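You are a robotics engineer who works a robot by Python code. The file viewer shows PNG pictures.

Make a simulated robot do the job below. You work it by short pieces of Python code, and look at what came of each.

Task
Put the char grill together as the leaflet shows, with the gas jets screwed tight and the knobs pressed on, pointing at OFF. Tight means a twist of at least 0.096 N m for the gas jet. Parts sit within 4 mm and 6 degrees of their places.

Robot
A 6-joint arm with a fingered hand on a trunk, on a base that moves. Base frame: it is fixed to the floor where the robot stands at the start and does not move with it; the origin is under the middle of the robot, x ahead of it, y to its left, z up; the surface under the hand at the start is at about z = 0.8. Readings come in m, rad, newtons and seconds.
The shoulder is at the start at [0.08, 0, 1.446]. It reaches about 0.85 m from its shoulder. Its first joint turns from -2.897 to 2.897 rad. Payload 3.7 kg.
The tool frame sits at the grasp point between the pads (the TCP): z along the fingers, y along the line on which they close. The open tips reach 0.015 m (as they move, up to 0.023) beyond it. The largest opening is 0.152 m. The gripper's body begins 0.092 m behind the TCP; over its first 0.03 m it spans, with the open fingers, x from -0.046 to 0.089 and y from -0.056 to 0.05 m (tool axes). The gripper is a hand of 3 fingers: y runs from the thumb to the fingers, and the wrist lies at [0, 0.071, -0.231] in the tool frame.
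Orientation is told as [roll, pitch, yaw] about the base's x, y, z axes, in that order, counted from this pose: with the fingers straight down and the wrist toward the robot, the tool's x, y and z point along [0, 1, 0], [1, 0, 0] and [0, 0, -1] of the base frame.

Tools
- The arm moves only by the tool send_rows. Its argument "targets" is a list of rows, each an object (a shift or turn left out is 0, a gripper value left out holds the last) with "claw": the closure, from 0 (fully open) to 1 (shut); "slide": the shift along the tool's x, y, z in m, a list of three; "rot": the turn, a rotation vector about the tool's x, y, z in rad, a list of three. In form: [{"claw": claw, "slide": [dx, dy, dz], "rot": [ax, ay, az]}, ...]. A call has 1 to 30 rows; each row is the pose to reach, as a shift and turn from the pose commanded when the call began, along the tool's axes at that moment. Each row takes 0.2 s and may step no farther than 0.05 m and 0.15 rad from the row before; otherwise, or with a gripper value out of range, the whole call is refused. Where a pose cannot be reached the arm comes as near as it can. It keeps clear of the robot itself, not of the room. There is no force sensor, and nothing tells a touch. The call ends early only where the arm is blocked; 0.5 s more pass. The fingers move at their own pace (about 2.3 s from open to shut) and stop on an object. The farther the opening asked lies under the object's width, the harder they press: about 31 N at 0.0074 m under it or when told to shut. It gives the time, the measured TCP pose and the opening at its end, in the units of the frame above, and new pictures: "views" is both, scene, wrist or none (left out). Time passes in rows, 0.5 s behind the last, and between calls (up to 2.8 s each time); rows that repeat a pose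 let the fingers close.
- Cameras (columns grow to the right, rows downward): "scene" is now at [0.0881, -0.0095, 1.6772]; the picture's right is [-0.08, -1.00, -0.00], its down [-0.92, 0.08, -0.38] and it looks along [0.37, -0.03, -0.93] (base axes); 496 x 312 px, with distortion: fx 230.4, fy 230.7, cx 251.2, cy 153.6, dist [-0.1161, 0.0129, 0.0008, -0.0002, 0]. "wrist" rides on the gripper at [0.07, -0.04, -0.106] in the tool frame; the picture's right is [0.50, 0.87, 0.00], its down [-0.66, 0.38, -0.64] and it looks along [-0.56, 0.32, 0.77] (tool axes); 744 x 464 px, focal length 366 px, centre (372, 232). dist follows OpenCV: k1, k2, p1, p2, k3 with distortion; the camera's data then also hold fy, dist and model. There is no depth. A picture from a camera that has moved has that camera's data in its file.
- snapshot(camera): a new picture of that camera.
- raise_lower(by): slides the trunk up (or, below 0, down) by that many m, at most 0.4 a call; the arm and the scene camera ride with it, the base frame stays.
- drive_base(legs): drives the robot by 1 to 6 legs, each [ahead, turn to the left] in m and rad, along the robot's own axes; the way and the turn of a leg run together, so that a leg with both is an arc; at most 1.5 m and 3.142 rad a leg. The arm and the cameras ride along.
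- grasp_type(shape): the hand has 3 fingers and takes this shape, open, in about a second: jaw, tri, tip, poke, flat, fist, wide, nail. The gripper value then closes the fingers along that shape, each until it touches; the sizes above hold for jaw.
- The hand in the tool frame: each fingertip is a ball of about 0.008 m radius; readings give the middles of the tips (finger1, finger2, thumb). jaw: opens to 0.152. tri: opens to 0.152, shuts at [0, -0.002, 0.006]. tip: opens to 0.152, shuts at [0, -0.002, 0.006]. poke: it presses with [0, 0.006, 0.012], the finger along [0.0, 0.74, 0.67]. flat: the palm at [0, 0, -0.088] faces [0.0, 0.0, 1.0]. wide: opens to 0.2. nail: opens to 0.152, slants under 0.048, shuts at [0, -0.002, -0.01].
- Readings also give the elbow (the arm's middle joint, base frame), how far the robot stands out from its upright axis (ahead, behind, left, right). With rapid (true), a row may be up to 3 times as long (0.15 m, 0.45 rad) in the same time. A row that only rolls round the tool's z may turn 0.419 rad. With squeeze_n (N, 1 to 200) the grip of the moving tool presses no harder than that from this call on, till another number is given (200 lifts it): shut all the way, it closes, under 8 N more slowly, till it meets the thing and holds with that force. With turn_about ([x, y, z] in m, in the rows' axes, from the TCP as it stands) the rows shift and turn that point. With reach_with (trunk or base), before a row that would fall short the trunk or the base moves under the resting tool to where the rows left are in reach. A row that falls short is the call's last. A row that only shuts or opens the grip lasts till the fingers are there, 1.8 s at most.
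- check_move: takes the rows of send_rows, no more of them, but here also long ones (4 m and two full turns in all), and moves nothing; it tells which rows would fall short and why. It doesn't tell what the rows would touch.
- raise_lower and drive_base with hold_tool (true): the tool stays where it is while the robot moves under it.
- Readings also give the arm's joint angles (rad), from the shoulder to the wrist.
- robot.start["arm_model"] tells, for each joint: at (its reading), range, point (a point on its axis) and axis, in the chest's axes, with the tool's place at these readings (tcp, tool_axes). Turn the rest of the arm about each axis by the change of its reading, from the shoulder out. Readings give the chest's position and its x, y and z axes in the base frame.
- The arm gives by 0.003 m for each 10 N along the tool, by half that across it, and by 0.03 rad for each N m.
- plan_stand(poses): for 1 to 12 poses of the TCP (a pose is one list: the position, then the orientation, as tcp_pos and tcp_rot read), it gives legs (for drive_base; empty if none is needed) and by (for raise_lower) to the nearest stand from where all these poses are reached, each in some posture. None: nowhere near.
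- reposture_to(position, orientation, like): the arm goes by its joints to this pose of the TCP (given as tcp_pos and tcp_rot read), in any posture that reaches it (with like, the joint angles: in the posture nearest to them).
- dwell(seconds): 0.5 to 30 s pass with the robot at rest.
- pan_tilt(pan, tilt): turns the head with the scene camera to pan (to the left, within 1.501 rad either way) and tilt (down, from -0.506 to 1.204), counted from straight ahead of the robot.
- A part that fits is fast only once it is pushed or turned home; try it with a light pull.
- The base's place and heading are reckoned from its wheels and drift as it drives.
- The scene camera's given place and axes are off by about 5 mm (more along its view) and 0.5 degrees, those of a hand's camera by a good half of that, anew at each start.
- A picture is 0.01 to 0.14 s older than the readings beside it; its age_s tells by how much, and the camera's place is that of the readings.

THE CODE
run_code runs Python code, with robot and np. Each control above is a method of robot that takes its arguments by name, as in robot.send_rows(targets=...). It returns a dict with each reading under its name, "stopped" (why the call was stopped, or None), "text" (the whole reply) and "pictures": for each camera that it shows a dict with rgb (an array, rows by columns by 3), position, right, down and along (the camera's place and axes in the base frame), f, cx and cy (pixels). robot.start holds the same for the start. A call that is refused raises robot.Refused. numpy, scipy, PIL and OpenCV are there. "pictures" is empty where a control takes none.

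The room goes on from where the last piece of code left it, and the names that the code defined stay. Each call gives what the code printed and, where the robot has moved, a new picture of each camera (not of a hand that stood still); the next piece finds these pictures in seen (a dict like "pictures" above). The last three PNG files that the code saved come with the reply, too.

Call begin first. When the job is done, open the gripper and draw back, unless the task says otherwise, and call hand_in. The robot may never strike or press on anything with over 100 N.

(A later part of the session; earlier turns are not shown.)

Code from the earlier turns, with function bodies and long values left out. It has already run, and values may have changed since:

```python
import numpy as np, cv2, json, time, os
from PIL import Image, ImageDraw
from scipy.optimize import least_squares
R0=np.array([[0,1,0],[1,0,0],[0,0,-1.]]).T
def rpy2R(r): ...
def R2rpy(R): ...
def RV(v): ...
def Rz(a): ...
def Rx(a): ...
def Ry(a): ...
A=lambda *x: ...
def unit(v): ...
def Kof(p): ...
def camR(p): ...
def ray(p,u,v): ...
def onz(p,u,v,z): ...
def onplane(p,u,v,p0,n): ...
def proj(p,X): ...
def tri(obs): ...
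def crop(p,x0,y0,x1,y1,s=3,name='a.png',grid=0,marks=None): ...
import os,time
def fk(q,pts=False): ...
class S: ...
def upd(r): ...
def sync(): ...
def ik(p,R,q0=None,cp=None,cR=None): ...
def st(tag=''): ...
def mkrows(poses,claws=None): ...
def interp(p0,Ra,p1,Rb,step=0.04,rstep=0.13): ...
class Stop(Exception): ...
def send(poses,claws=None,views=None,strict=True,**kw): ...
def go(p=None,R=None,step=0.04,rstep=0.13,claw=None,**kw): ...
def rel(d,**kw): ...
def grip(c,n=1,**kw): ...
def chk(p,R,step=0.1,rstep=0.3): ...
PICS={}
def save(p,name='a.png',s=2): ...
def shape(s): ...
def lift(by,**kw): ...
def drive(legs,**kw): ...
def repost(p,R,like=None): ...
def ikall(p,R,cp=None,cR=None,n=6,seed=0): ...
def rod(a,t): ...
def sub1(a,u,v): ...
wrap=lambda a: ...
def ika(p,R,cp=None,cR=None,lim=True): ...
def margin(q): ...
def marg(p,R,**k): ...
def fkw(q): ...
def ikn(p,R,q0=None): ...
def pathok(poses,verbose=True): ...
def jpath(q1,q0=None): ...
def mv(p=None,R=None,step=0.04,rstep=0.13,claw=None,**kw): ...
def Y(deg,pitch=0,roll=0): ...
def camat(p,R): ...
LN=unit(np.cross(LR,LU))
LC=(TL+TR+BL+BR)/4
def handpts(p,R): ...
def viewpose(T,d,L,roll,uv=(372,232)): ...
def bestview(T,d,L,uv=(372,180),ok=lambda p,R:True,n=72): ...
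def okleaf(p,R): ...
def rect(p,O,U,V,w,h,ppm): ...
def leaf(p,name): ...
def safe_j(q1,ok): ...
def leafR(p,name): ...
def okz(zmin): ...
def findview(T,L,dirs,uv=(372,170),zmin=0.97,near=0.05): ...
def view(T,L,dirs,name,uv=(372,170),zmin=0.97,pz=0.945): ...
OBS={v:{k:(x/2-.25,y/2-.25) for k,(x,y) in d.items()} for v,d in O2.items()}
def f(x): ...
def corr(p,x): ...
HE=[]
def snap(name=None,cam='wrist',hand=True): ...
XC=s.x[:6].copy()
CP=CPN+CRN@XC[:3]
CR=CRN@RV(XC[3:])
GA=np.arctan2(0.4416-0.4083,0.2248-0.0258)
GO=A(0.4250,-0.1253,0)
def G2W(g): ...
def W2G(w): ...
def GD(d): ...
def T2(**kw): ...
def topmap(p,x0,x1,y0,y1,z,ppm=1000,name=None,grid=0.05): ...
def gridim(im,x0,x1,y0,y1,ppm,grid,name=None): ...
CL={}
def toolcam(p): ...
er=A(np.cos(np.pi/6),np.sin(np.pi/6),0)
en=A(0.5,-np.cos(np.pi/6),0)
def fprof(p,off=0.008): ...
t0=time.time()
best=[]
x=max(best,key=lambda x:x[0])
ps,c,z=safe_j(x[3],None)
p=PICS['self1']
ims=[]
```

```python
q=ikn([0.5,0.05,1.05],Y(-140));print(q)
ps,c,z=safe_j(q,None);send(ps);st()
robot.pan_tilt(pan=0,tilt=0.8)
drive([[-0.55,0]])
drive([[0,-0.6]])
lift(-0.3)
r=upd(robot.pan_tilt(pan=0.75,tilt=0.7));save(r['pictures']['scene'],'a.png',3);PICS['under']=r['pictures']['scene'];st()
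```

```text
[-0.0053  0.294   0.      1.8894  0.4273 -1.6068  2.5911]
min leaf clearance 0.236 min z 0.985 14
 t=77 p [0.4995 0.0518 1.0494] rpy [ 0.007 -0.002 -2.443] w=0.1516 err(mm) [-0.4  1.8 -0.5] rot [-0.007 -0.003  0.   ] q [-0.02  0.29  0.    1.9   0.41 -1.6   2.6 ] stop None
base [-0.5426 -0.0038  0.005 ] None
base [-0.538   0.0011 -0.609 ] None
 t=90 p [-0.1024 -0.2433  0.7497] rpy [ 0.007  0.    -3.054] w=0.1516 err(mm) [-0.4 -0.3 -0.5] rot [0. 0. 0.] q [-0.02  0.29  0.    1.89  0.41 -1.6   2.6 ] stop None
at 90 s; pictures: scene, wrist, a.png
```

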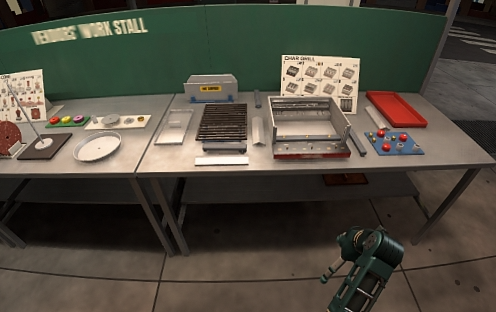

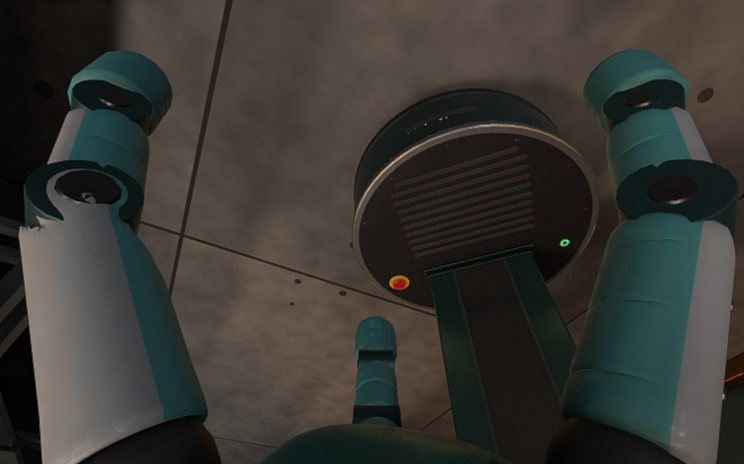

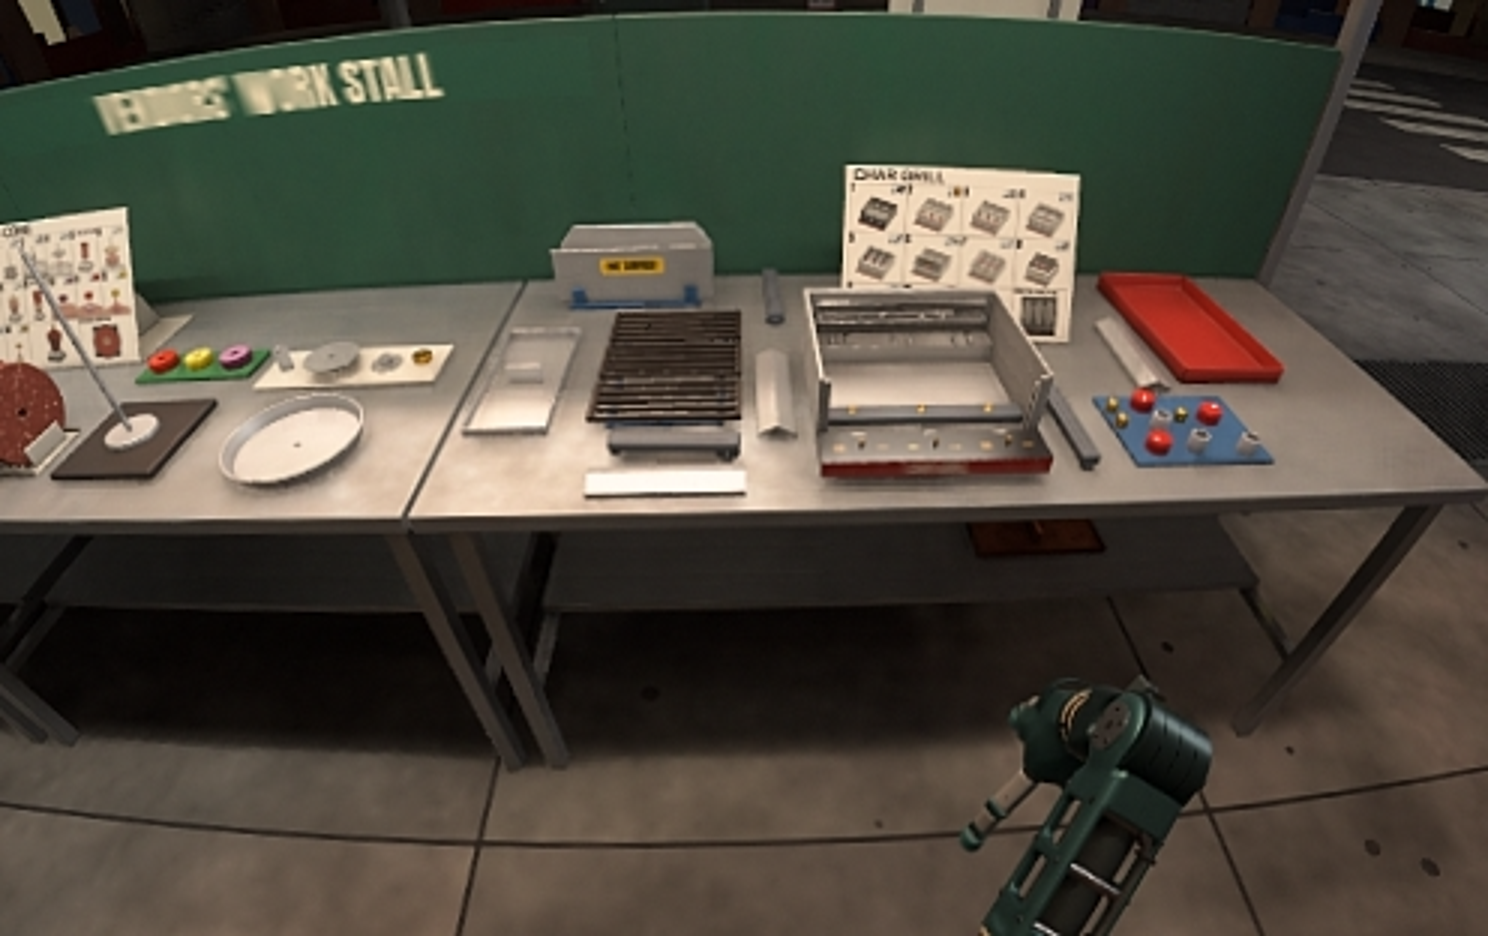

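```python
p=PICS['under']
print('leg L',W2G(onz(p,558/3,765/3,0)),'leg R',W2G(onz(p,1240/3,733/3,0)))
for z in (0.15,0.2,0.25,0.3): print(z,'shelf',W2G(onz(p,545/3,608/3,z)),W2G(onz(p,1258/3,580/3,z)))
print('table corner',W2G(onz(p,410/3,517/3,0.8)),W2G(onz(p,1485/3,490/3,0.8)))
lift(0.3);st()
lib=r'''
def baseG():
    g=W2G([S.base[0],S.base[1],0]);return A(g[0],g[1],wrap(S.base[2]-GA))
def turnto(h):
    d=wrap(h-baseG()[2])
    if abs(d)>0.02: drive([[0,float(d)]])
def driveto(gx,gy,h=0.0,back=None):
    b=baseG();v=A(gx-b[0],gy-b[1]);L=np.linalg.norm(v);a=np.arctan2(v[1],v[0])
    if back is None: back=abs(wrap(a-h))>np.pi/2
    if L>0.01:
        turnto(wrap(a+np.pi) if back else a)
        r=drive([[float(-L if back else L),0]])
        if r.get('stopped'): raise Stop(r['stopped'])
    turnto(h);print('baseG',baseG())
'''
open('lib5.py','w').write(lib); exec(lib)
print(baseG())
driveto(-0.41,-0.17,0)
r=upd(robot.pan_tilt(pan=-0.5,tilt=1.1));st()
```

```text
leg L [-0.1246  0.6664  0.    ] leg R [-0.1286 -0.8986  0.    ]
0.15 shelf [0.1889 0.7219 0.15  ] [ 0.203  -1.0612  0.15  ]
0.2 shelf [0.1498 0.7041 0.2   ] [ 0.1634 -1.0102  0.2   ]
0.25 shelf [0.1107 0.6862 0.25  ] [ 0.1238 -0.9591  0.25  ]
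0.3 shelf [0.0716 0.6684 0.3   ] [ 0.0841 -0.9081  0.3   ]
table corner [-0.1645  0.7077  0.8   ] [-0.163  -0.9348  0.8   ]
 t=94 p [-0.102  -0.2439  1.0483] rpy [ 0.007  0.    -3.054] w=0.1516 err(mm) [0. 0. 0.] rot [0. 0. 0.] q [-0.02  0.29  0.    1.9   0.41 -1.61  2.6 ] stop None
[-0.9289  0.2836 -0.7748]
base [-0.54   0.001 -0.554] None
base [ 0.0416 -0.364  -0.569 ] None
base [ 0.0411 -0.3633  0.203 ] None
baseG [-0.4179 -0.1714  0.0372]
 t=103 p [ 0.5205 -0.2172  1.0495] rpy [ 0.006  0.    -2.244] w=0.1516 err(mm) [-0.1  0.   0. ] rot [0. 0. 0.] q [-0.02  0.29  0.    1.9   0.41 -1.61  2.6 ] stop None
at 103 s; pictures: scene, wrist
```

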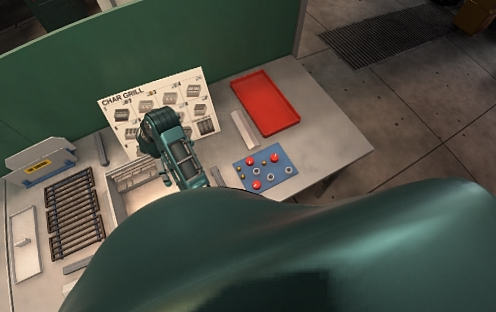

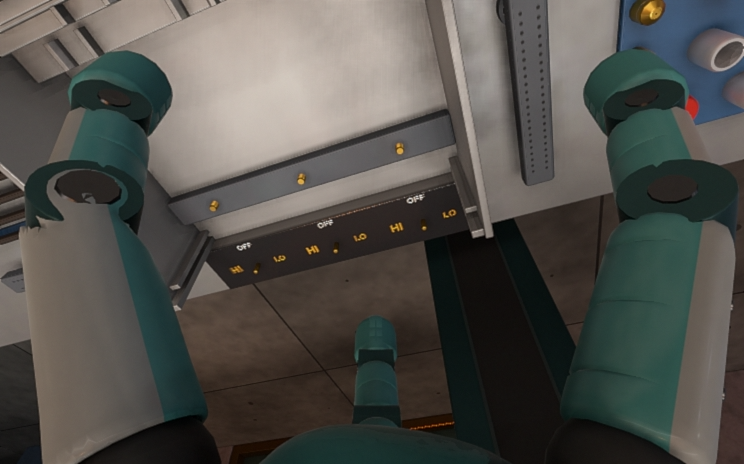

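```python
ZP=0.8457
def orange(im):
    im=im.astype(float);return np.clip(im[...,0]-im[...,2]-25,0,None)
def panel(p,m=0.0,ppm=4000,z=None):
    z=ZP if z is None else z
    return rect(p,G2W([-0.045+m,0.17+m,z]),GD([0,-1,0]),GD([-1,0,0]),0.34+2*m,0.085+2*m,ppm)
p=snap('n1')
ims=[panel(PICS[k]) for k in('g1','g2','g3','g4','n1')]
Image.fromarray(np.vstack(ims)).save('a.png')
```

```text
at 103 s; pictures: a.png
```

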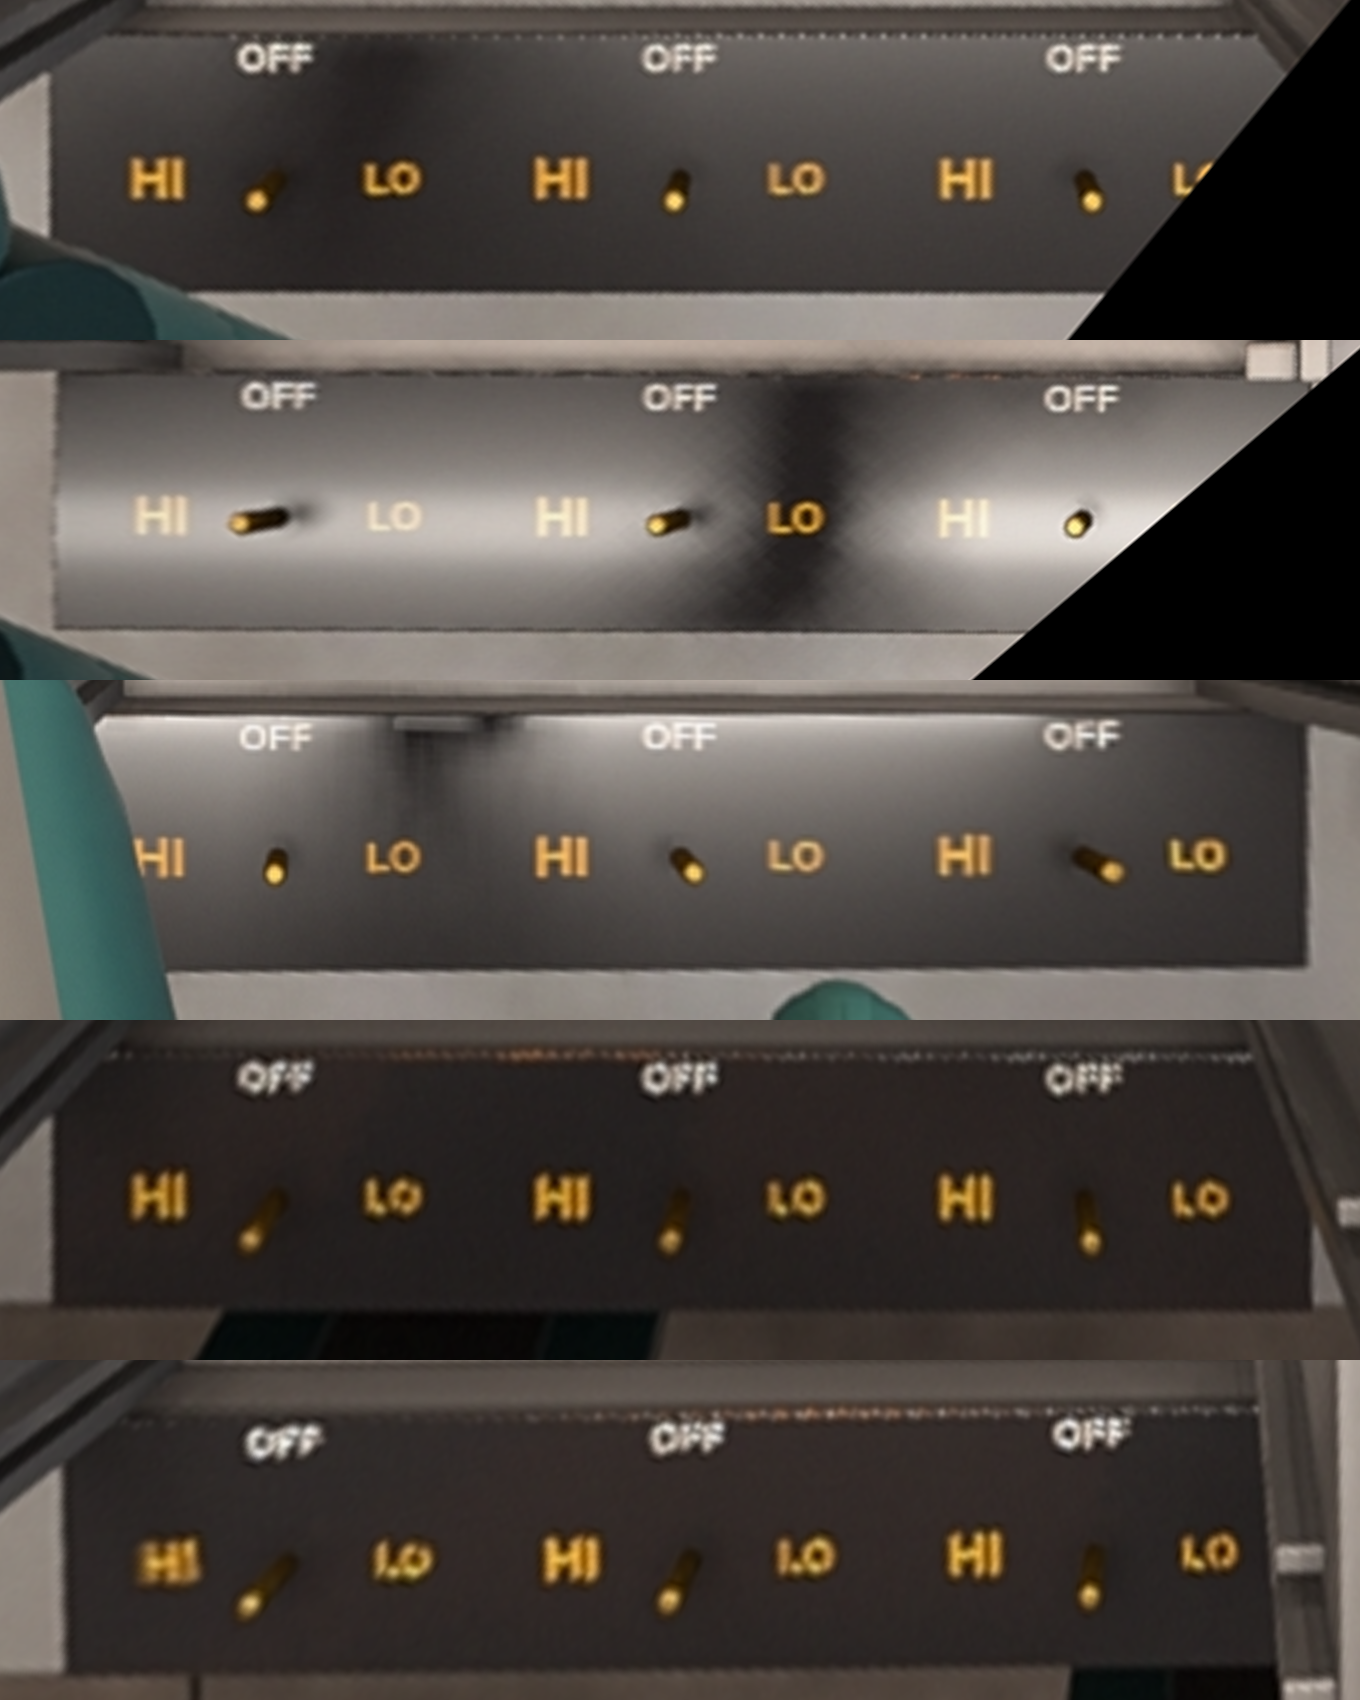

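```python
LM={}
for i,n in zip((1,0,-1),'LMR'):
    LM['o'+n]=A(-0.0596,0.101*i,ZP);LM['h'+n]=A(-0.0896,0.101*i+0.0295,ZP);LM['l'+n]=A(-0.0896,0.101*i-0.029,ZP)
def feat(im,kind):
    im=im.astype(np.float32);g=im[...,0]
    return cv2.GaussianBlur(g,(0,0),2.0)-cv2.GaussianBlur(g,(0,0),10)
def patch(p,g,hx,hy,ppm=4000):
    return rect(p,G2W(g+A(hx,hy,0)),GD([0,-1,0]),GD([-1,0,0]),2*hy+1.5/ppm,2*hx+1.5/ppm,ppm)
TM={}
for k in 'ohl':
    TM[k]=np.mean([feat(patch(PICS[v],LM[k+n],0.015,0.02),k) for v in('g1','g3') for n in 'M'],0)[60-(22 if k=='o' else 30):60+31,80-44:80+45]
def findlm(p,win=0.015,thr=0.72):
    out={}
    for k,g in LM.items():
        uv=proj(p,G2W(g))
        if not(8<uv[0]<736 and 8<uv[1]<456) or (G2W(g)-p['position'])@p['along']<0.03: continue
        hx,hy=0.008+win,0.012+win;P=patch(p,g,hx,hy);T=TM[k[0]]
        m=cv2.matchTemplate(feat(P,k),T,cv2.TM_CCOEFF_NORMED);_,mx,_,(j,i)=cv2.minMaxLoc(m)
        if mx<thr or i in(0,m.shape[0]-1) or j in(0,m.shape[1]-1): continue
        di=(m[i-1,j]-m[i+1,j])/2/(m[i-1,j]-2*m[i,j]+m[i+1,j]);dj=(m[i,j-1]-m[i,j+1])/2/(m[i,j-1]-2*m[i,j]+m[i,j+1])
        cy=i+di+(22 if k[0]=='o' else 30);cx=j+dj+44
        gg=g+A(hx-cy/4000,hy-cx/4000,0);out[k]=(proj(p,G2W(gg)),mx)
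    return out
def fitG(obs,verbose=True,fixA=False):
    global GO,GA
    def f(x):
        a=GA if fixA else x[2]
        return np.concatenate([proj(p,A(x[0],x[1],0)+Rz(a)@g)-uv for p,g,uv in obs]+[[(x[2]-GA)*20]])
    s=least_squares(f,[GO[0],GO[1],GA],loss='soft_l1',f_scale=0.5)
    if verbose: print('G shift mm',((s.x[:2]-GO[:2])*1000).round(2),'deg',np.degrees(s.x[2]-GA).round(2),'n',len(obs),'rms px',np.sqrt(np.mean(s.fun**2)).round(2))
    GO=A(s.x[0],s.x[1],0);GA=s.x[2]
def loc(*ps,win=0.015):
    for w in (win,0.004):
        obs=[(p,LM[k],uv) for p in ps for k,(uv,m) in findlm(p,w).items()]
        if len(obs)<3: print('too few landmarks',len(obs));return False
        fitG(obs)
    return True
GO0,GA0=GO.copy(),GA
CAL=[]
for v in ('g1','g2','g3','g4','g6','l1'):
    d=findlm(PICS[v],0.004);print(v,{k:round(x[1],2) for k,x in d.items()});CAL.append((0,PICS[v]['raw'],d))
loc(PICS['n1']);CAL.append((1,PICS['n1']['raw'],findlm(PICS['n1'],0.004)))
def YG(deg,pitch=0,roll=0): return Rz(GA)@Ry(np.radians(pitch))@Rx(np.radians(roll))@Rz(np.radians(deg))@R0
def jgo(p,R,zmin=0.96,**kw):
    q=ikn(p,R)
    if q is None: raise Stop('no ik')
    ps=jpath(q);ps[-1]=(A(p),R);z=min(handpts(a,b)[:,2].min() for a,b in ps)
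    if z<min(zmin,handpts(S.p,S.R)[:,2].min()-0.003): raise Stop('path low %.3f'%z)
    return send(ps,**kw)
for i,(g,yaw,pt) in enumerate((([-0.04,0.0,0.97],-130,0),([-0.06,-0.04,0.98],-100,8),([-0.07,-0.06,1.0],-135,-10))):
    if marg(G2W(g),YG(yaw,pt))<0.03: print('skip',i);continue
    jgo(G2W(g),YG(yaw,pt),0.95);p=snap('c%d'%i);d=findlm(p,0.004);print(i,list(d));CAL.append((1,p['raw'],d))
```

```text
g1 {'oL': 0.85, 'hL': 0.99, 'lL': 0.99, 'oM': 0.93, 'hM': 0.99, 'lM': 0.99, 'oR': 0.91, 'hR': 0.99}
g2 {'oL': 0.8, 'hL': 0.97, 'lL': 0.96, 'oM': 0.81, 'hM': 0.97, 'lM': 0.98, 'oR': 0.82, 'hR': 0.93}
g3 {'oL': 0.85, 'hL': 0.88, 'lL': 0.98, 'oM': 0.87, 'hM': 0.99, 'lM': 0.99, 'oR': 0.87, 'hR': 0.98, 'lR': 0.98}
g4 {'oL': 0.82, 'hL': 0.97, 'lL': 0.94, 'oM': 0.85, 'hM': 0.97, 'lM': 0.97, 'oR': 0.85, 'hR': 0.98, 'lR': 0.97}
g6 {'hM': 0.99, 'lM': 0.97, 'hR': 0.96}
l1 {'oL': 0.86}
G shift mm [-4.82 -2.36] deg 0.66 n 9 rms px 0.16
G shift mm [0.   0.01] deg 0.01 n 9 rms px 0.15
0 ['oL', 'hL', 'lL', 'oM', 'hM', 'lM', 'oR', 'hR', 'lR']
1 ['lL', 'oM', 'hM', 'lM', 'oR', 'hR', 'lR']
2 ['oL', 'hL', 'lL', 'oM', 'hM', 'lM', 'oR', 'hR', 'lR']
at 107 s; pictures: scene, wrist
```

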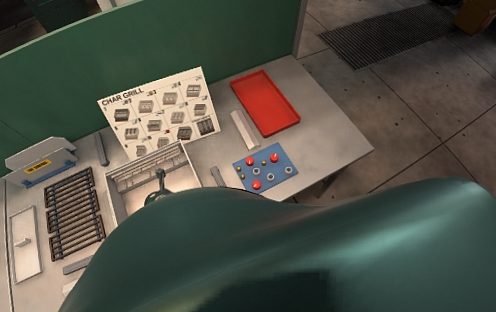

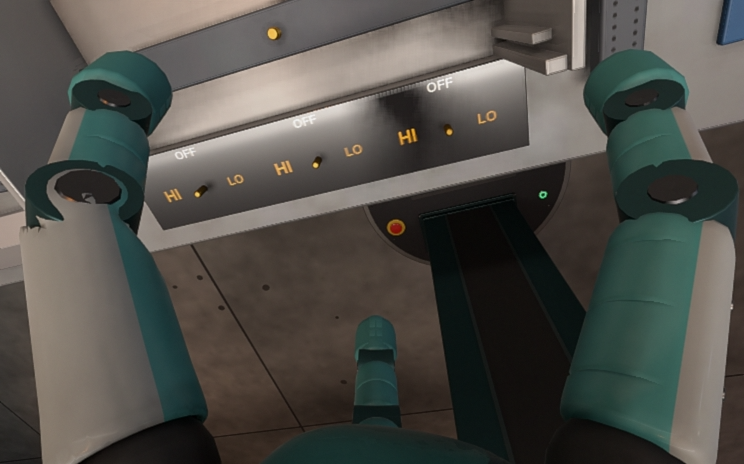

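```python
def view(T,L,dirs,name,uv=(372,170),zmin=0.97,pz=0.945,near=0.1):
    x=findview(T,L,dirs,uv,zmin,near)
    if x is None: print('no view',name);return None
    ps=jpath(x[3]);z=min(handpts(a,b)[:,2].min() for a,b in ps);c=min(((handpts(a,b)-LC)@LN).min() for a,b in ps)
    if c<0.02 or z<min(pz,handpts(S.p,S.R)[:,2].min()-0.002): print('unsafe path',name,z,c);return None
    send(ps);st();return snap(name)
mv(G2W([0.0,-0.3,1.02]),YG(-150))
p=view(G2W([0.0,-0.42,0.81]),0.27,[GD([0,-0.1,-1]),GD([-0.2,-0.2,-1])],'m1',zmin=0.88,pz=0.88)
if p: save(p,'a.png')
p=view(G2W([0.0,-0.42,0.81]),0.22,[GD([-0.7,-0.4,-1]),GD([-0.5,-0.4,-1])],'m2',zmin=0.86,pz=0.86)
if p: save(p,'b.png')
```

```text
t=111 p [ 0.4839 -0.5156  0.9463] rpy [ 0.576  0.245 -2.858] w=0.1516 err(mm) [1.4 2.5 0.3] rot [-0.002 -0.002 -0.   ] q [ 0.54 -0.2   0.    1.85  0.22 -0.58  2.25] stop None
unsafe path m2 0.8425241894853672 0.17621443980019869
at 111 s; pictures: scene, wrist, a.png
```

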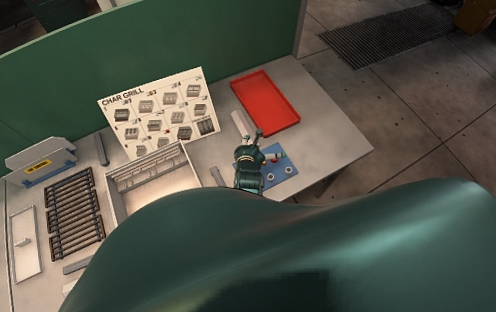

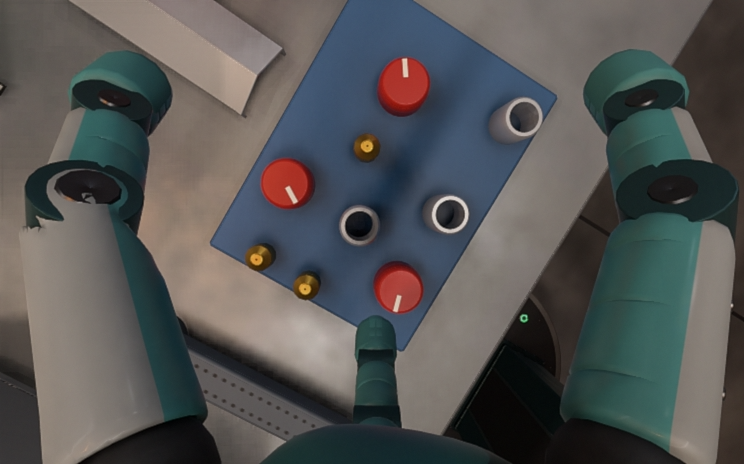

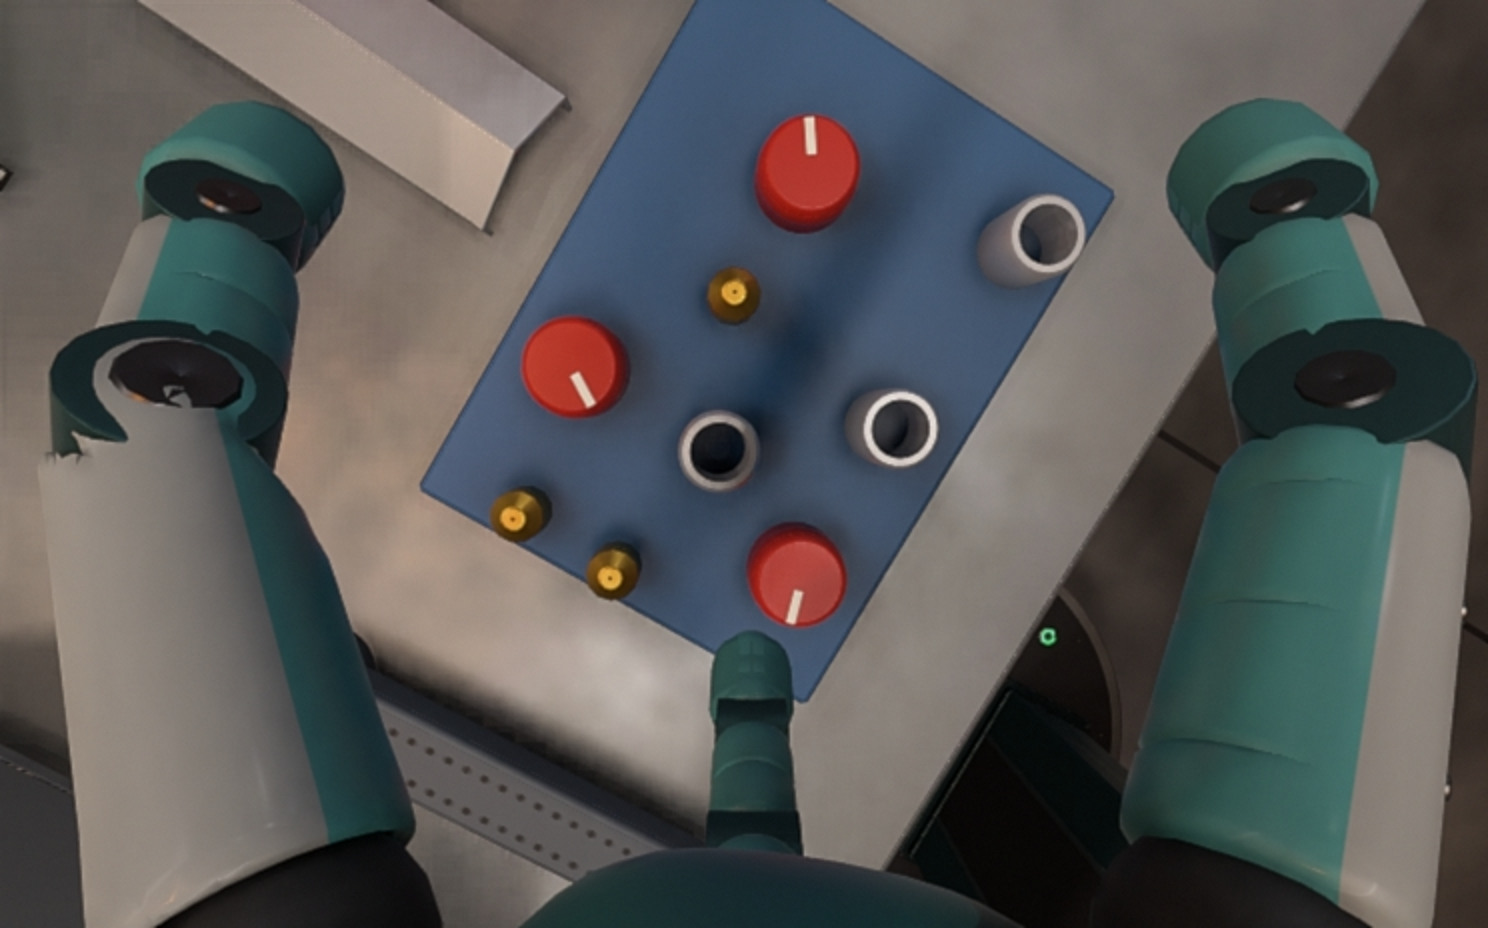

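```python
print(marg(G2W([0.0,-0.42,0.90]),YG(-160)))
mv(G2W([0.0,-0.42,0.90]),YG(-160));st();p=snap('m2');save(p,'a.png')
mv(G2W([0.0,-0.38,0.90]),YG(-125));st();p=snap('m3');save(p,'b.png')
```

```text
0.6641200104886504
 t=113 p [ 0.4968 -0.54    0.9004] rpy [ 0.    -0.001 -2.615] w=0.1516 err(mm) [2.5 1.1 0.4] rot [-0.001  0.001  0.   ] q [ 0.82  0.27  0.    1.35  0.65 -1.34  1.93] stop None
 t=115 p [ 0.4892 -0.4999  0.9   ] rpy [ 0.002  0.001 -2.003] w=0.1516 err(mm) [2.  1.8 0. ] rot [ 0.    -0.002  0.001] q [ 0.76  0.31  0.    1.28  0.7  -1.68  1.48] stop None
at 115 s; pictures: scene, wrist, a.png, b.png
```

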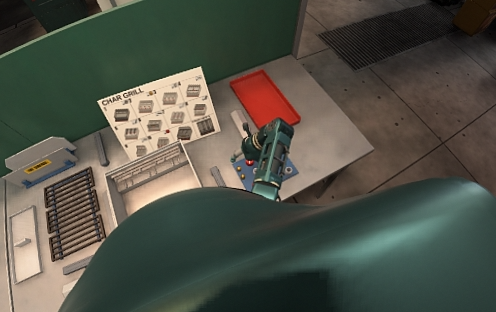

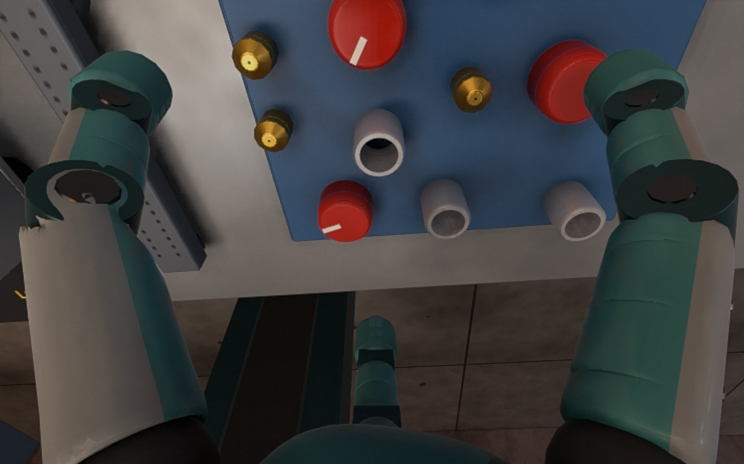

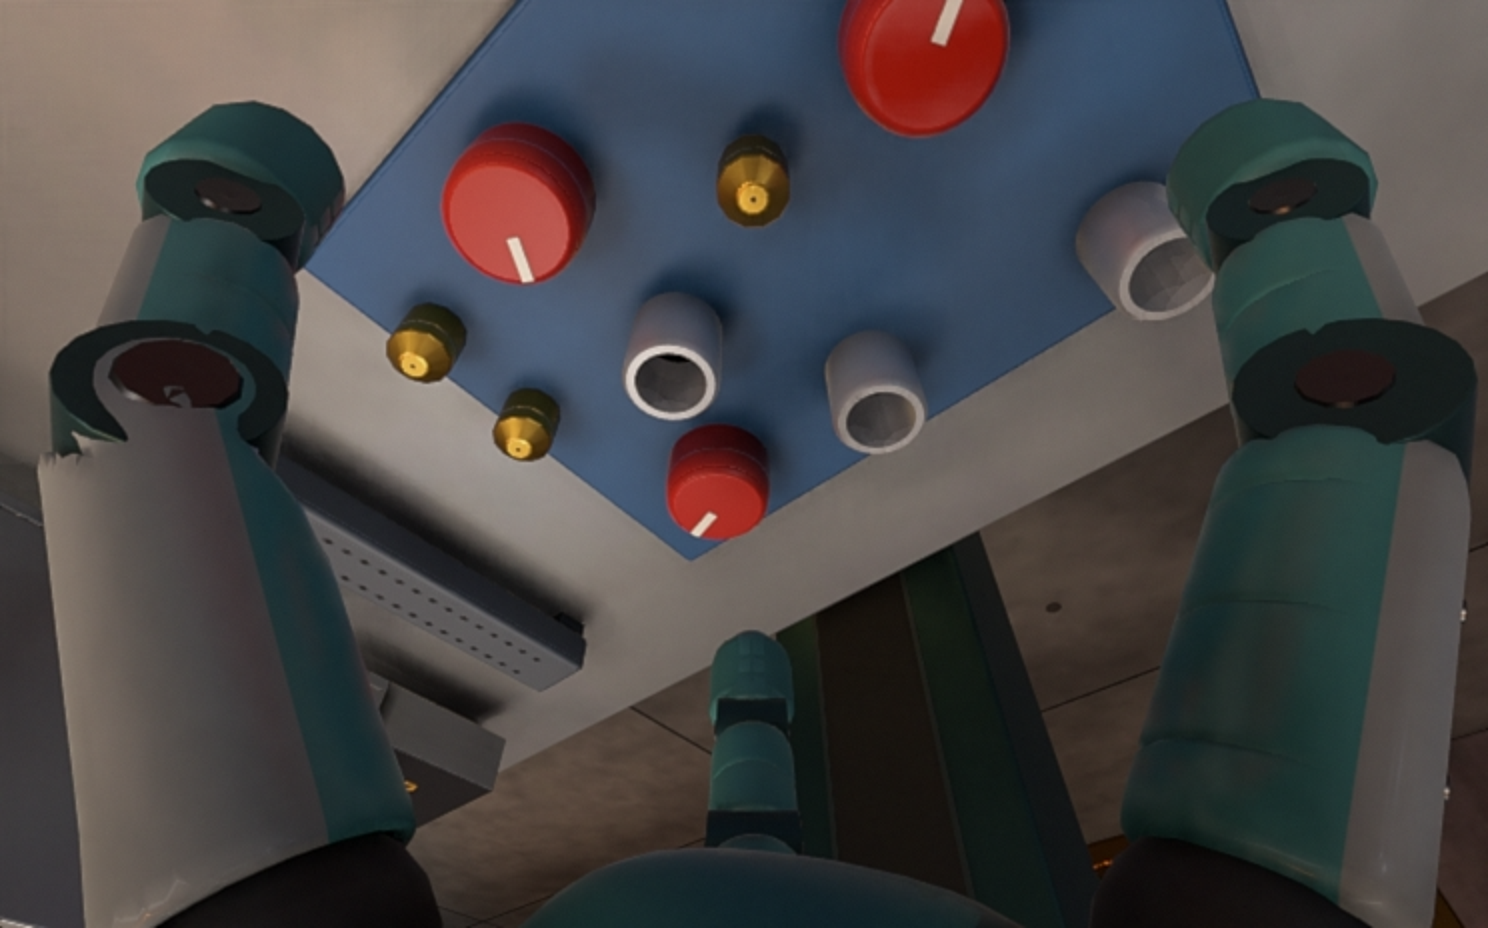

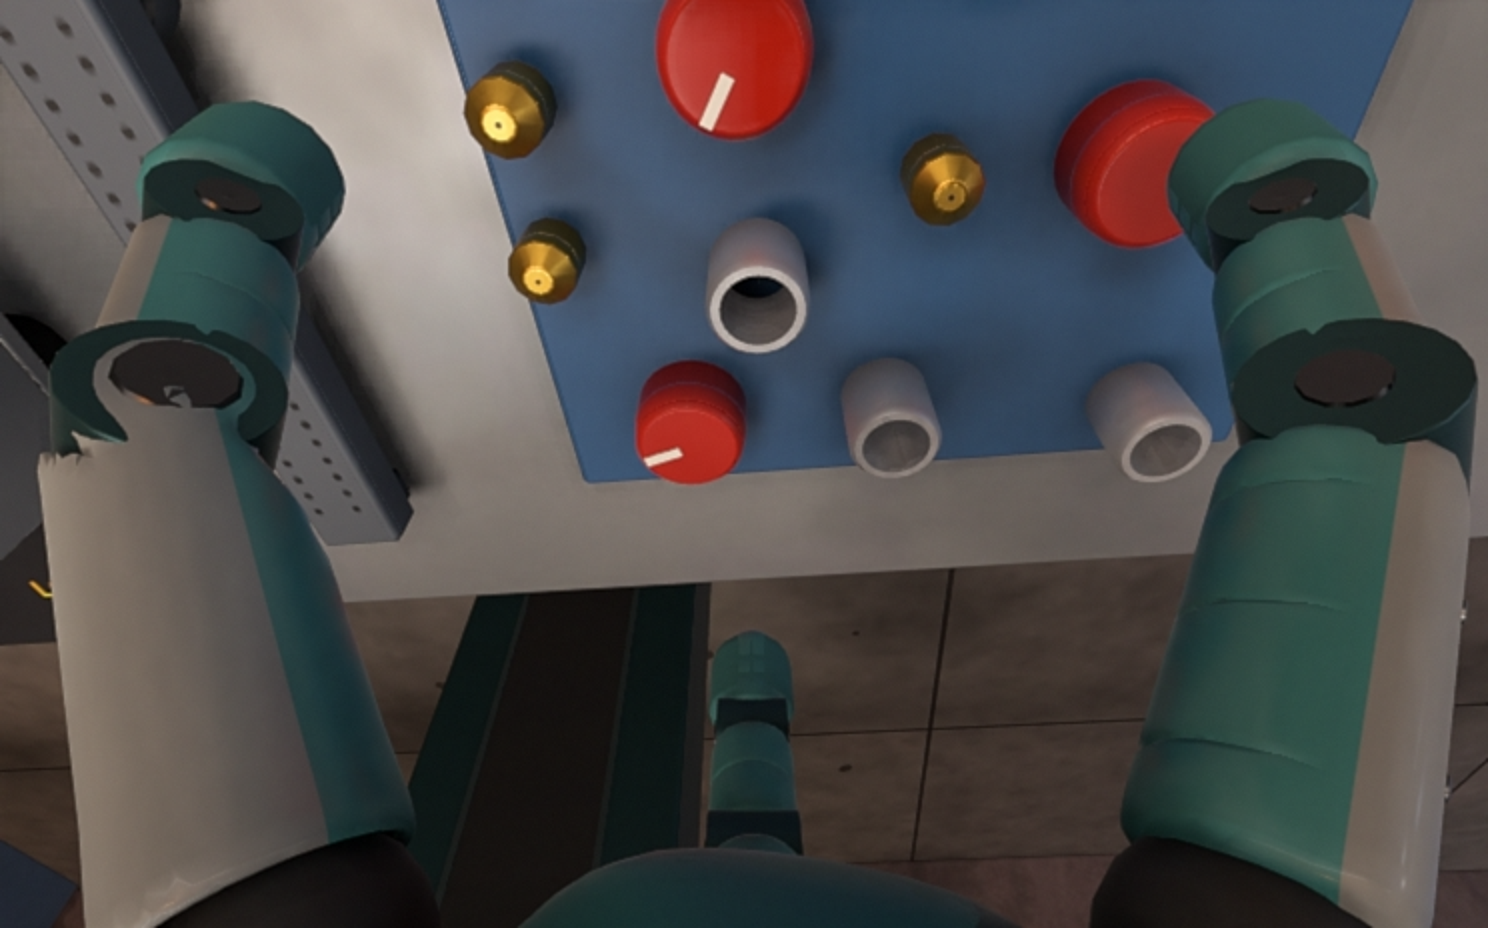

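```python
MO={'j1':dict(m1=(513,519),m2=(414,366),m3=(498.5,125)),'j2':dict(m1=(610,578.5),m2=(518,449.5),m3=(538,282)),'j3':dict(m1=(735,291.5),m2=(753,199.5),m3=(951.5,197.5)),
's1':dict(m1=(718,450),m2=(671,382),m3=(757,307)),'s2':dict(m1=(901,429),m2=(882,418),m3=(895,442)),'s3':dict(m1=(1048,235),m3=(1165,447)),
'k1in':dict(m1=(575,374),m2=(513,238),m3=(727,76)),'k1out':dict(m1=(590,404),m2=(528,280),m3=(706,129)),'k2in':dict(m1=(799,592),m2=(713,515),m3=(680,452)),'k2out':dict(m1=(791,623),m2=(695,533),m3=(646,464)),'k3in':dict(m1=(812,153),m2=(938,44)),
'mat1':dict(m1=(421,488),m2=(302,267)),'mat2':dict(m1=(804,701),m2=(692,560),m3=(585,483))}
MP={}
for k,d in MO.items():
    X,e=T2(**d);MP[k]=X/1000;print(k,X,e)
def side(p,g,h=0.04,w=0.05,ppm=10000,z1=0.84):
    c=G2W(g);d=c-p['position'];d[2]=0;d=unit(d);u=np.cross(d,[0,0,1])
    im=rect(p,A(c[0],c[1],z1)-u*w/2,u,A(0,0,-1),w,h,ppm);I=Image.fromarray(im);dr=ImageDraw.Draw(I)
    for z in np.arange(0,h,0.005):
        dr.text((0,z*ppm-5),'%d'%round((z1-z)*1000),fill=(0,255,255))
        for x in np.arange(0,w,0.005): dr.ellipse([x*ppm-1,z*ppm-1,x*ppm+1,z*ppm+1],fill=(0,255,255))
    return np.array(I)
Image.fromarray(np.hstack([side(PICS['m2'],MP['j2'],0.06,z1=0.85),side(PICS['m3'],MP['s2'],0.06,z1=0.85),side(PICS['m2'],MP['k2in'],0.06,z1=0.85)])).save('a.png')
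topmap(PICS['m1'],-0.09,0.1,-0.56,-0.3,0.822,5000,'b.png',0.01)
```

```text
j1 [  37.6 -324.4  829.4] [[-0.4, 0.5], [-0.7, -0.8], [1.1, 1.2]]
j2 [  -0.9 -323.   829.5] [[-0.5, 0.5], [-0.3, -0.6], [0.8, 0.9]]
j3 [  12.  -428.7  830. ] [[-0.7, 0.9], [-0.1, -1.3], [0.9, 1.3]]
s1 [ -10.2 -380.1  835.9] [[-0.5, 1.0], [-0.9, -1.5], [1.4, 1.5]]
s2 [ -60.  -417.8  833.6] [[-1.0, 1.0], [-0.2, -1.7], [0.9, 1.7]]
s3 [ -69.8 -500.6  831. ] [[-0.3, 0.7], [0.9, -0.1]]
k1in [  43.6 -377.6  832.2] [[-0.5, 0.8], [-0.6, -1.1], [1.2, 1.4]]
k1out [  34.  -371.9  833.2] [[-0.0, 0.6], [-0.7, -0.4], [1.1, 0.2]]
k2in [ -59.6 -352.   831.3] [[-0.6, 0.5], [-0.1, -0.8], [0.5, 1.0]]
k2out [ -63.  -341.   830.8] [[-0.6, 0.7], [0.1, 0.0], [0.9, -0.1]]
k3in [  13.1 -479.4  836.2] [[-0.5, 0.2], [0.7, 0.0]]
mat1 [  74.1 -313.2  810.6] [[0.1, -0.0], [-0.1, -0.0]]
mat2 [ -89.8 -312.   806.7] [[-0.4, 1.3], [-0.7, -0.3], [1.8, 0.1]]
at 115 s; pictures: a.png, b.png
```

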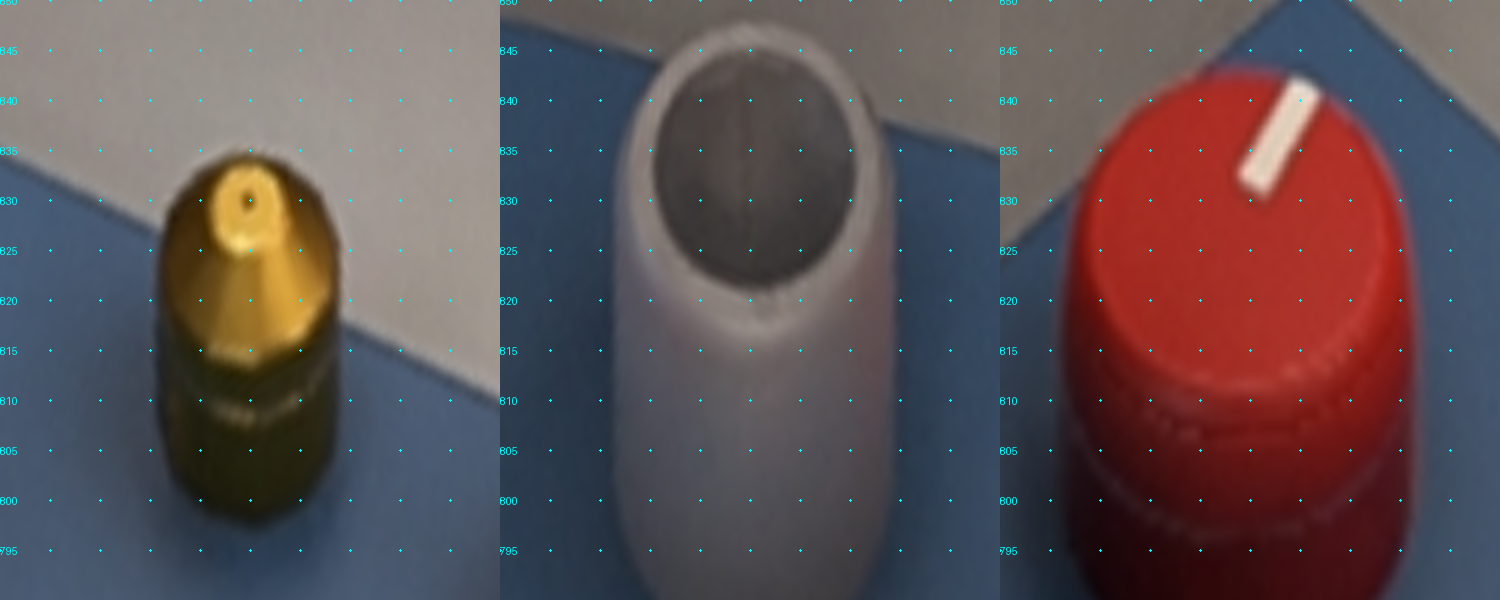

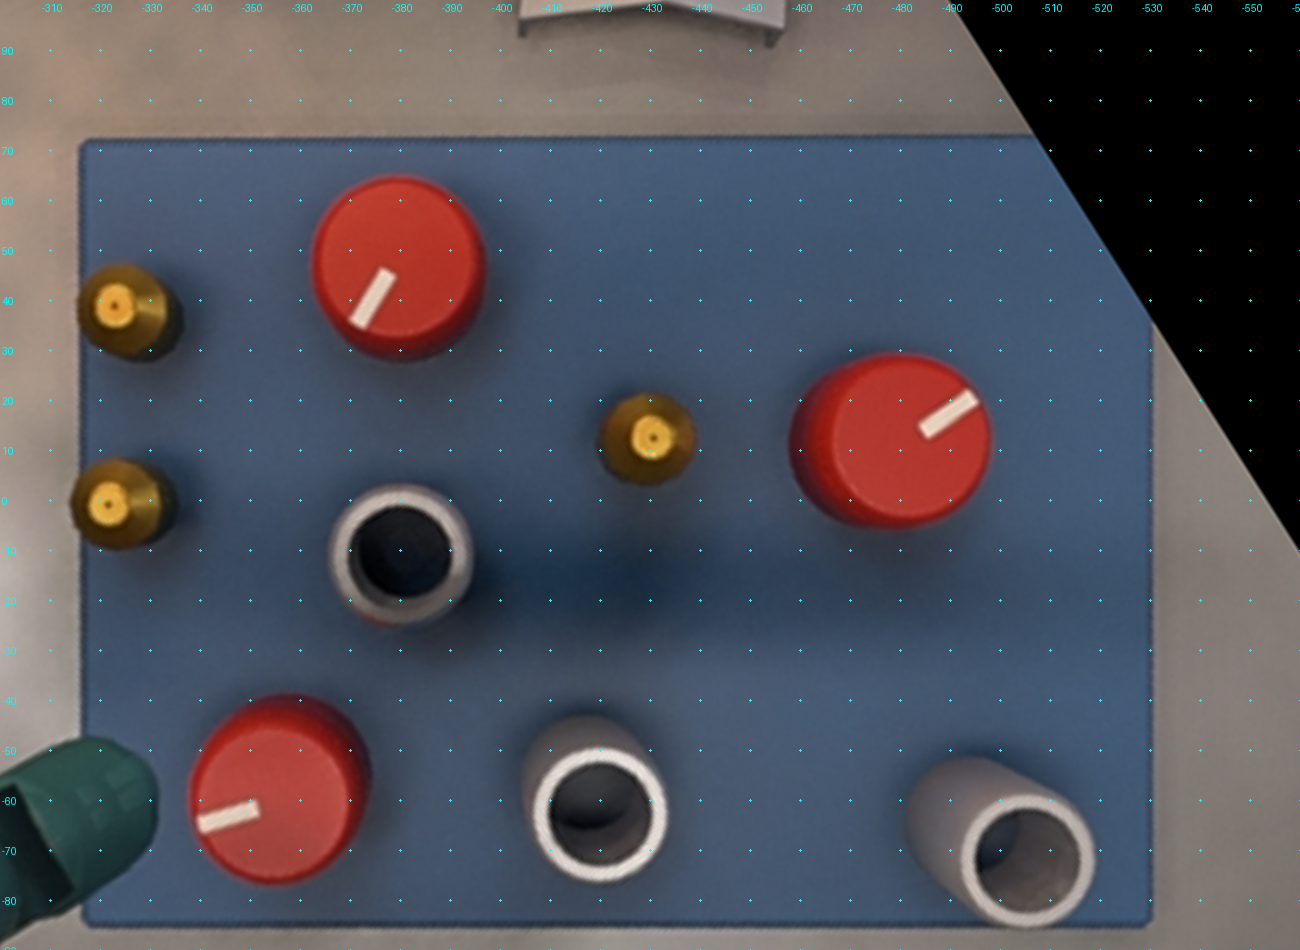

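```python
def ba(useview,sp=0.0005,sr=0.001,usef=False):
    views=[(e,raw,{k:x[0] for k,x in d.items()}) for e,raw,d in CAL if len(d)>=3]
    mk=[k for k in MO if k[0] in 'j' or k in('s1','s2','k1in','k2in','k2out','mat2')]
    for v in('m1','m2','m3'): views.append((1,PICS[v]['raw'],{k:(MO[k][v][0]/2-.25,MO[k][v][1]/2-.25) for k in mk if v in MO[k]}))
    for v,i in zip(('g1','g2','g3','g4'),range(4)):
        views[i][2].update({k:OBS[v][k] for k in OBS[v] if k[0] in 'sk'} if False else {'_'+k:OBS[v][k] for k in OBS[v] if k[0] in 'sk'})
    fk_=mk+['_'+a+b for a in 'sk' for b in 'LMR']
    X0=[MP[k] for k in mk]+[A(0 if a=='s' else -0.0896,0.101*i,0.849 if a=='s' else 0.858) for a in 'sk' for i in(1,0,-1)]
    nE=max(v[0] for v in views)+1
    def f(x):
        xc=x[:6];zf=x[6];ff=x[7];E=x[8:8+3*nE].reshape(-1,3);o=8+3*nE;X=x[o:o+3*len(fk_)].reshape(-1,3);V=x[o+3*len(fk_):].reshape(-1,6);res=[]
        for i,(e,raw,d) in enumerate(views):
            p=corr(raw,xc+(V[i] if useview else 0));p['f']=p['f']*(1+ff)
            G=np.array([LM[k]+A(0,0,zf) if k in LM else X[fk_.index(k)] for k in d])
            res+=list(((proj(p,G@Rz(E[e,2]).T+A(E[e,0],E[e,1],0))-np.array(list(d.values())))/0.25).ravel())
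        return np.r_[res,xc[:3]/0.003,xc[3:]/0.005,ff/(0.01 if usef else 1e-6),(V[:,:3]/sp).ravel(),(V[:,3:]/sr).ravel()]
    x0=np.r_[XC,0,0,GO0[0],GO0[1],GA0,GO[0],GO[1],GA,np.ravel(X0),np.zeros(6*len(views))]
    s=least_squares(f,x0,x_scale=0.001);n=sum(2*len(v[2]) for v in views)
    V=s.x[-6*len(views):].reshape(-1,6)
    print('XC',s.x[:6],'dz',s.x[6].round(4),'f',s.x[7].round(4),'rms px',(np.std(s.fun[:n])*.25).round(3),'view sd',V.std(0),'cost',s.cost)
    C=np.linalg.inv(s.jac.T@s.jac);print(' sd',np.sqrt(np.diag(C))[:8])
    return s,dict(zip(fk_,s.x[8+3*nE:8+3*nE+3*len(fk_)].reshape(-1,3)))
s,Xs=ba(False);s,Xs=ba(False,usef=True);s,Xs=ba(True,usef=True);s,Xs=ba(True)
for k,v in Xs.items():print(k,v)
print(s.x[8:14],GO0,GA0,GO,GA)
print(np.mean(HE,0),np.std(HE,0),len(HE))
```

```text
XC [-0.0016  0.0026 -0.0024 -0.0002 -0.0001 -0.    ] dz 0.0017 f 0.0 rms px 0.607 view sd [0. 0. 0. 0. 0. 0.] cost 720.8757373794028
 sd [0.0001 0.0002 0.0001 0.0004 0.0003 0.0005 0.0001 0.    ]
XC [-0.0016  0.0025 -0.0029 -0.0002 -0.0002  0.0002] dz 0.0016 f 0.0023 rms px 0.606 view sd [0. 0. 0. 0. 0. 0.] cost 718.8187837180873
 sd [0.0001 0.0002 0.0003 0.0004 0.0003 0.0006 0.0001 0.0011]
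XC [-0.0018  0.0009 -0.0026 -0.0041  0.0004 -0.0006] dz 0.001 f 0.0052 rms px 0.176 view sd [0.0003 0.0004 0.0004 0.0005 0.0005 0.0006] cost 76.48792323127675
 sd [0.0004 0.0006 0.0011 0.0013 0.0013 0.0021 0.0008 0.0025]
XC [-0.0017  0.0013 -0.0012 -0.0034  0.0003 -0.0006] dz 0.0012 f 0.0 rms px 0.177 view sd [0.0003 0.0004 0.0004 0.0005 0.0005 0.0006] cost 78.70023382405326
 sd [0.0004 0.0006 0.0008 0.0012 0.0013 0.0021 0.0008 0.    ]
j1 [ 0.0375 -0.3237  0.8288]
j2 [-0.0013 -0.3224  0.8293]
j3 [ 0.0116 -0.429   0.8295]
s1 [-0.0108 -0.3798  0.8353]
s2 [-0.061  -0.4179  0.8335]
k1in [ 0.0435 -0.3774  0.8314]
k2in [-0.0605 -0.3515  0.8312]
k2out [-0.0639 -0.3404  0.8309]
mat2 [-0.091  -0.3111  0.8067]
_sL [0.0001 0.101  0.8495]
_sM [ 0.0003 -0.      0.8501]
_sR [ 0.0003 -0.101   0.8499]
_kL [-0.0898  0.1013  0.8587]
_kM [-0.0897 -0.      0.8587]
_kR [-0.0896 -0.1011  0.8588]
[ 0.4248 -0.1249  0.1674  0.4195 -0.1274  0.1811] [ 0.425  -0.1253  0.    ] 0.16580051468888374 [ 0.4202 -0.1277  0.    ] 0.17737621080886606
[ 0.0699 -0.0399 -0.1066 -0.0014 -0.0002  0.0003] [0.0008 0.0008 0.0008 0.0014 0.001  0.0012] 29
at 115 s; pictures: none, as the robot has not moved
```

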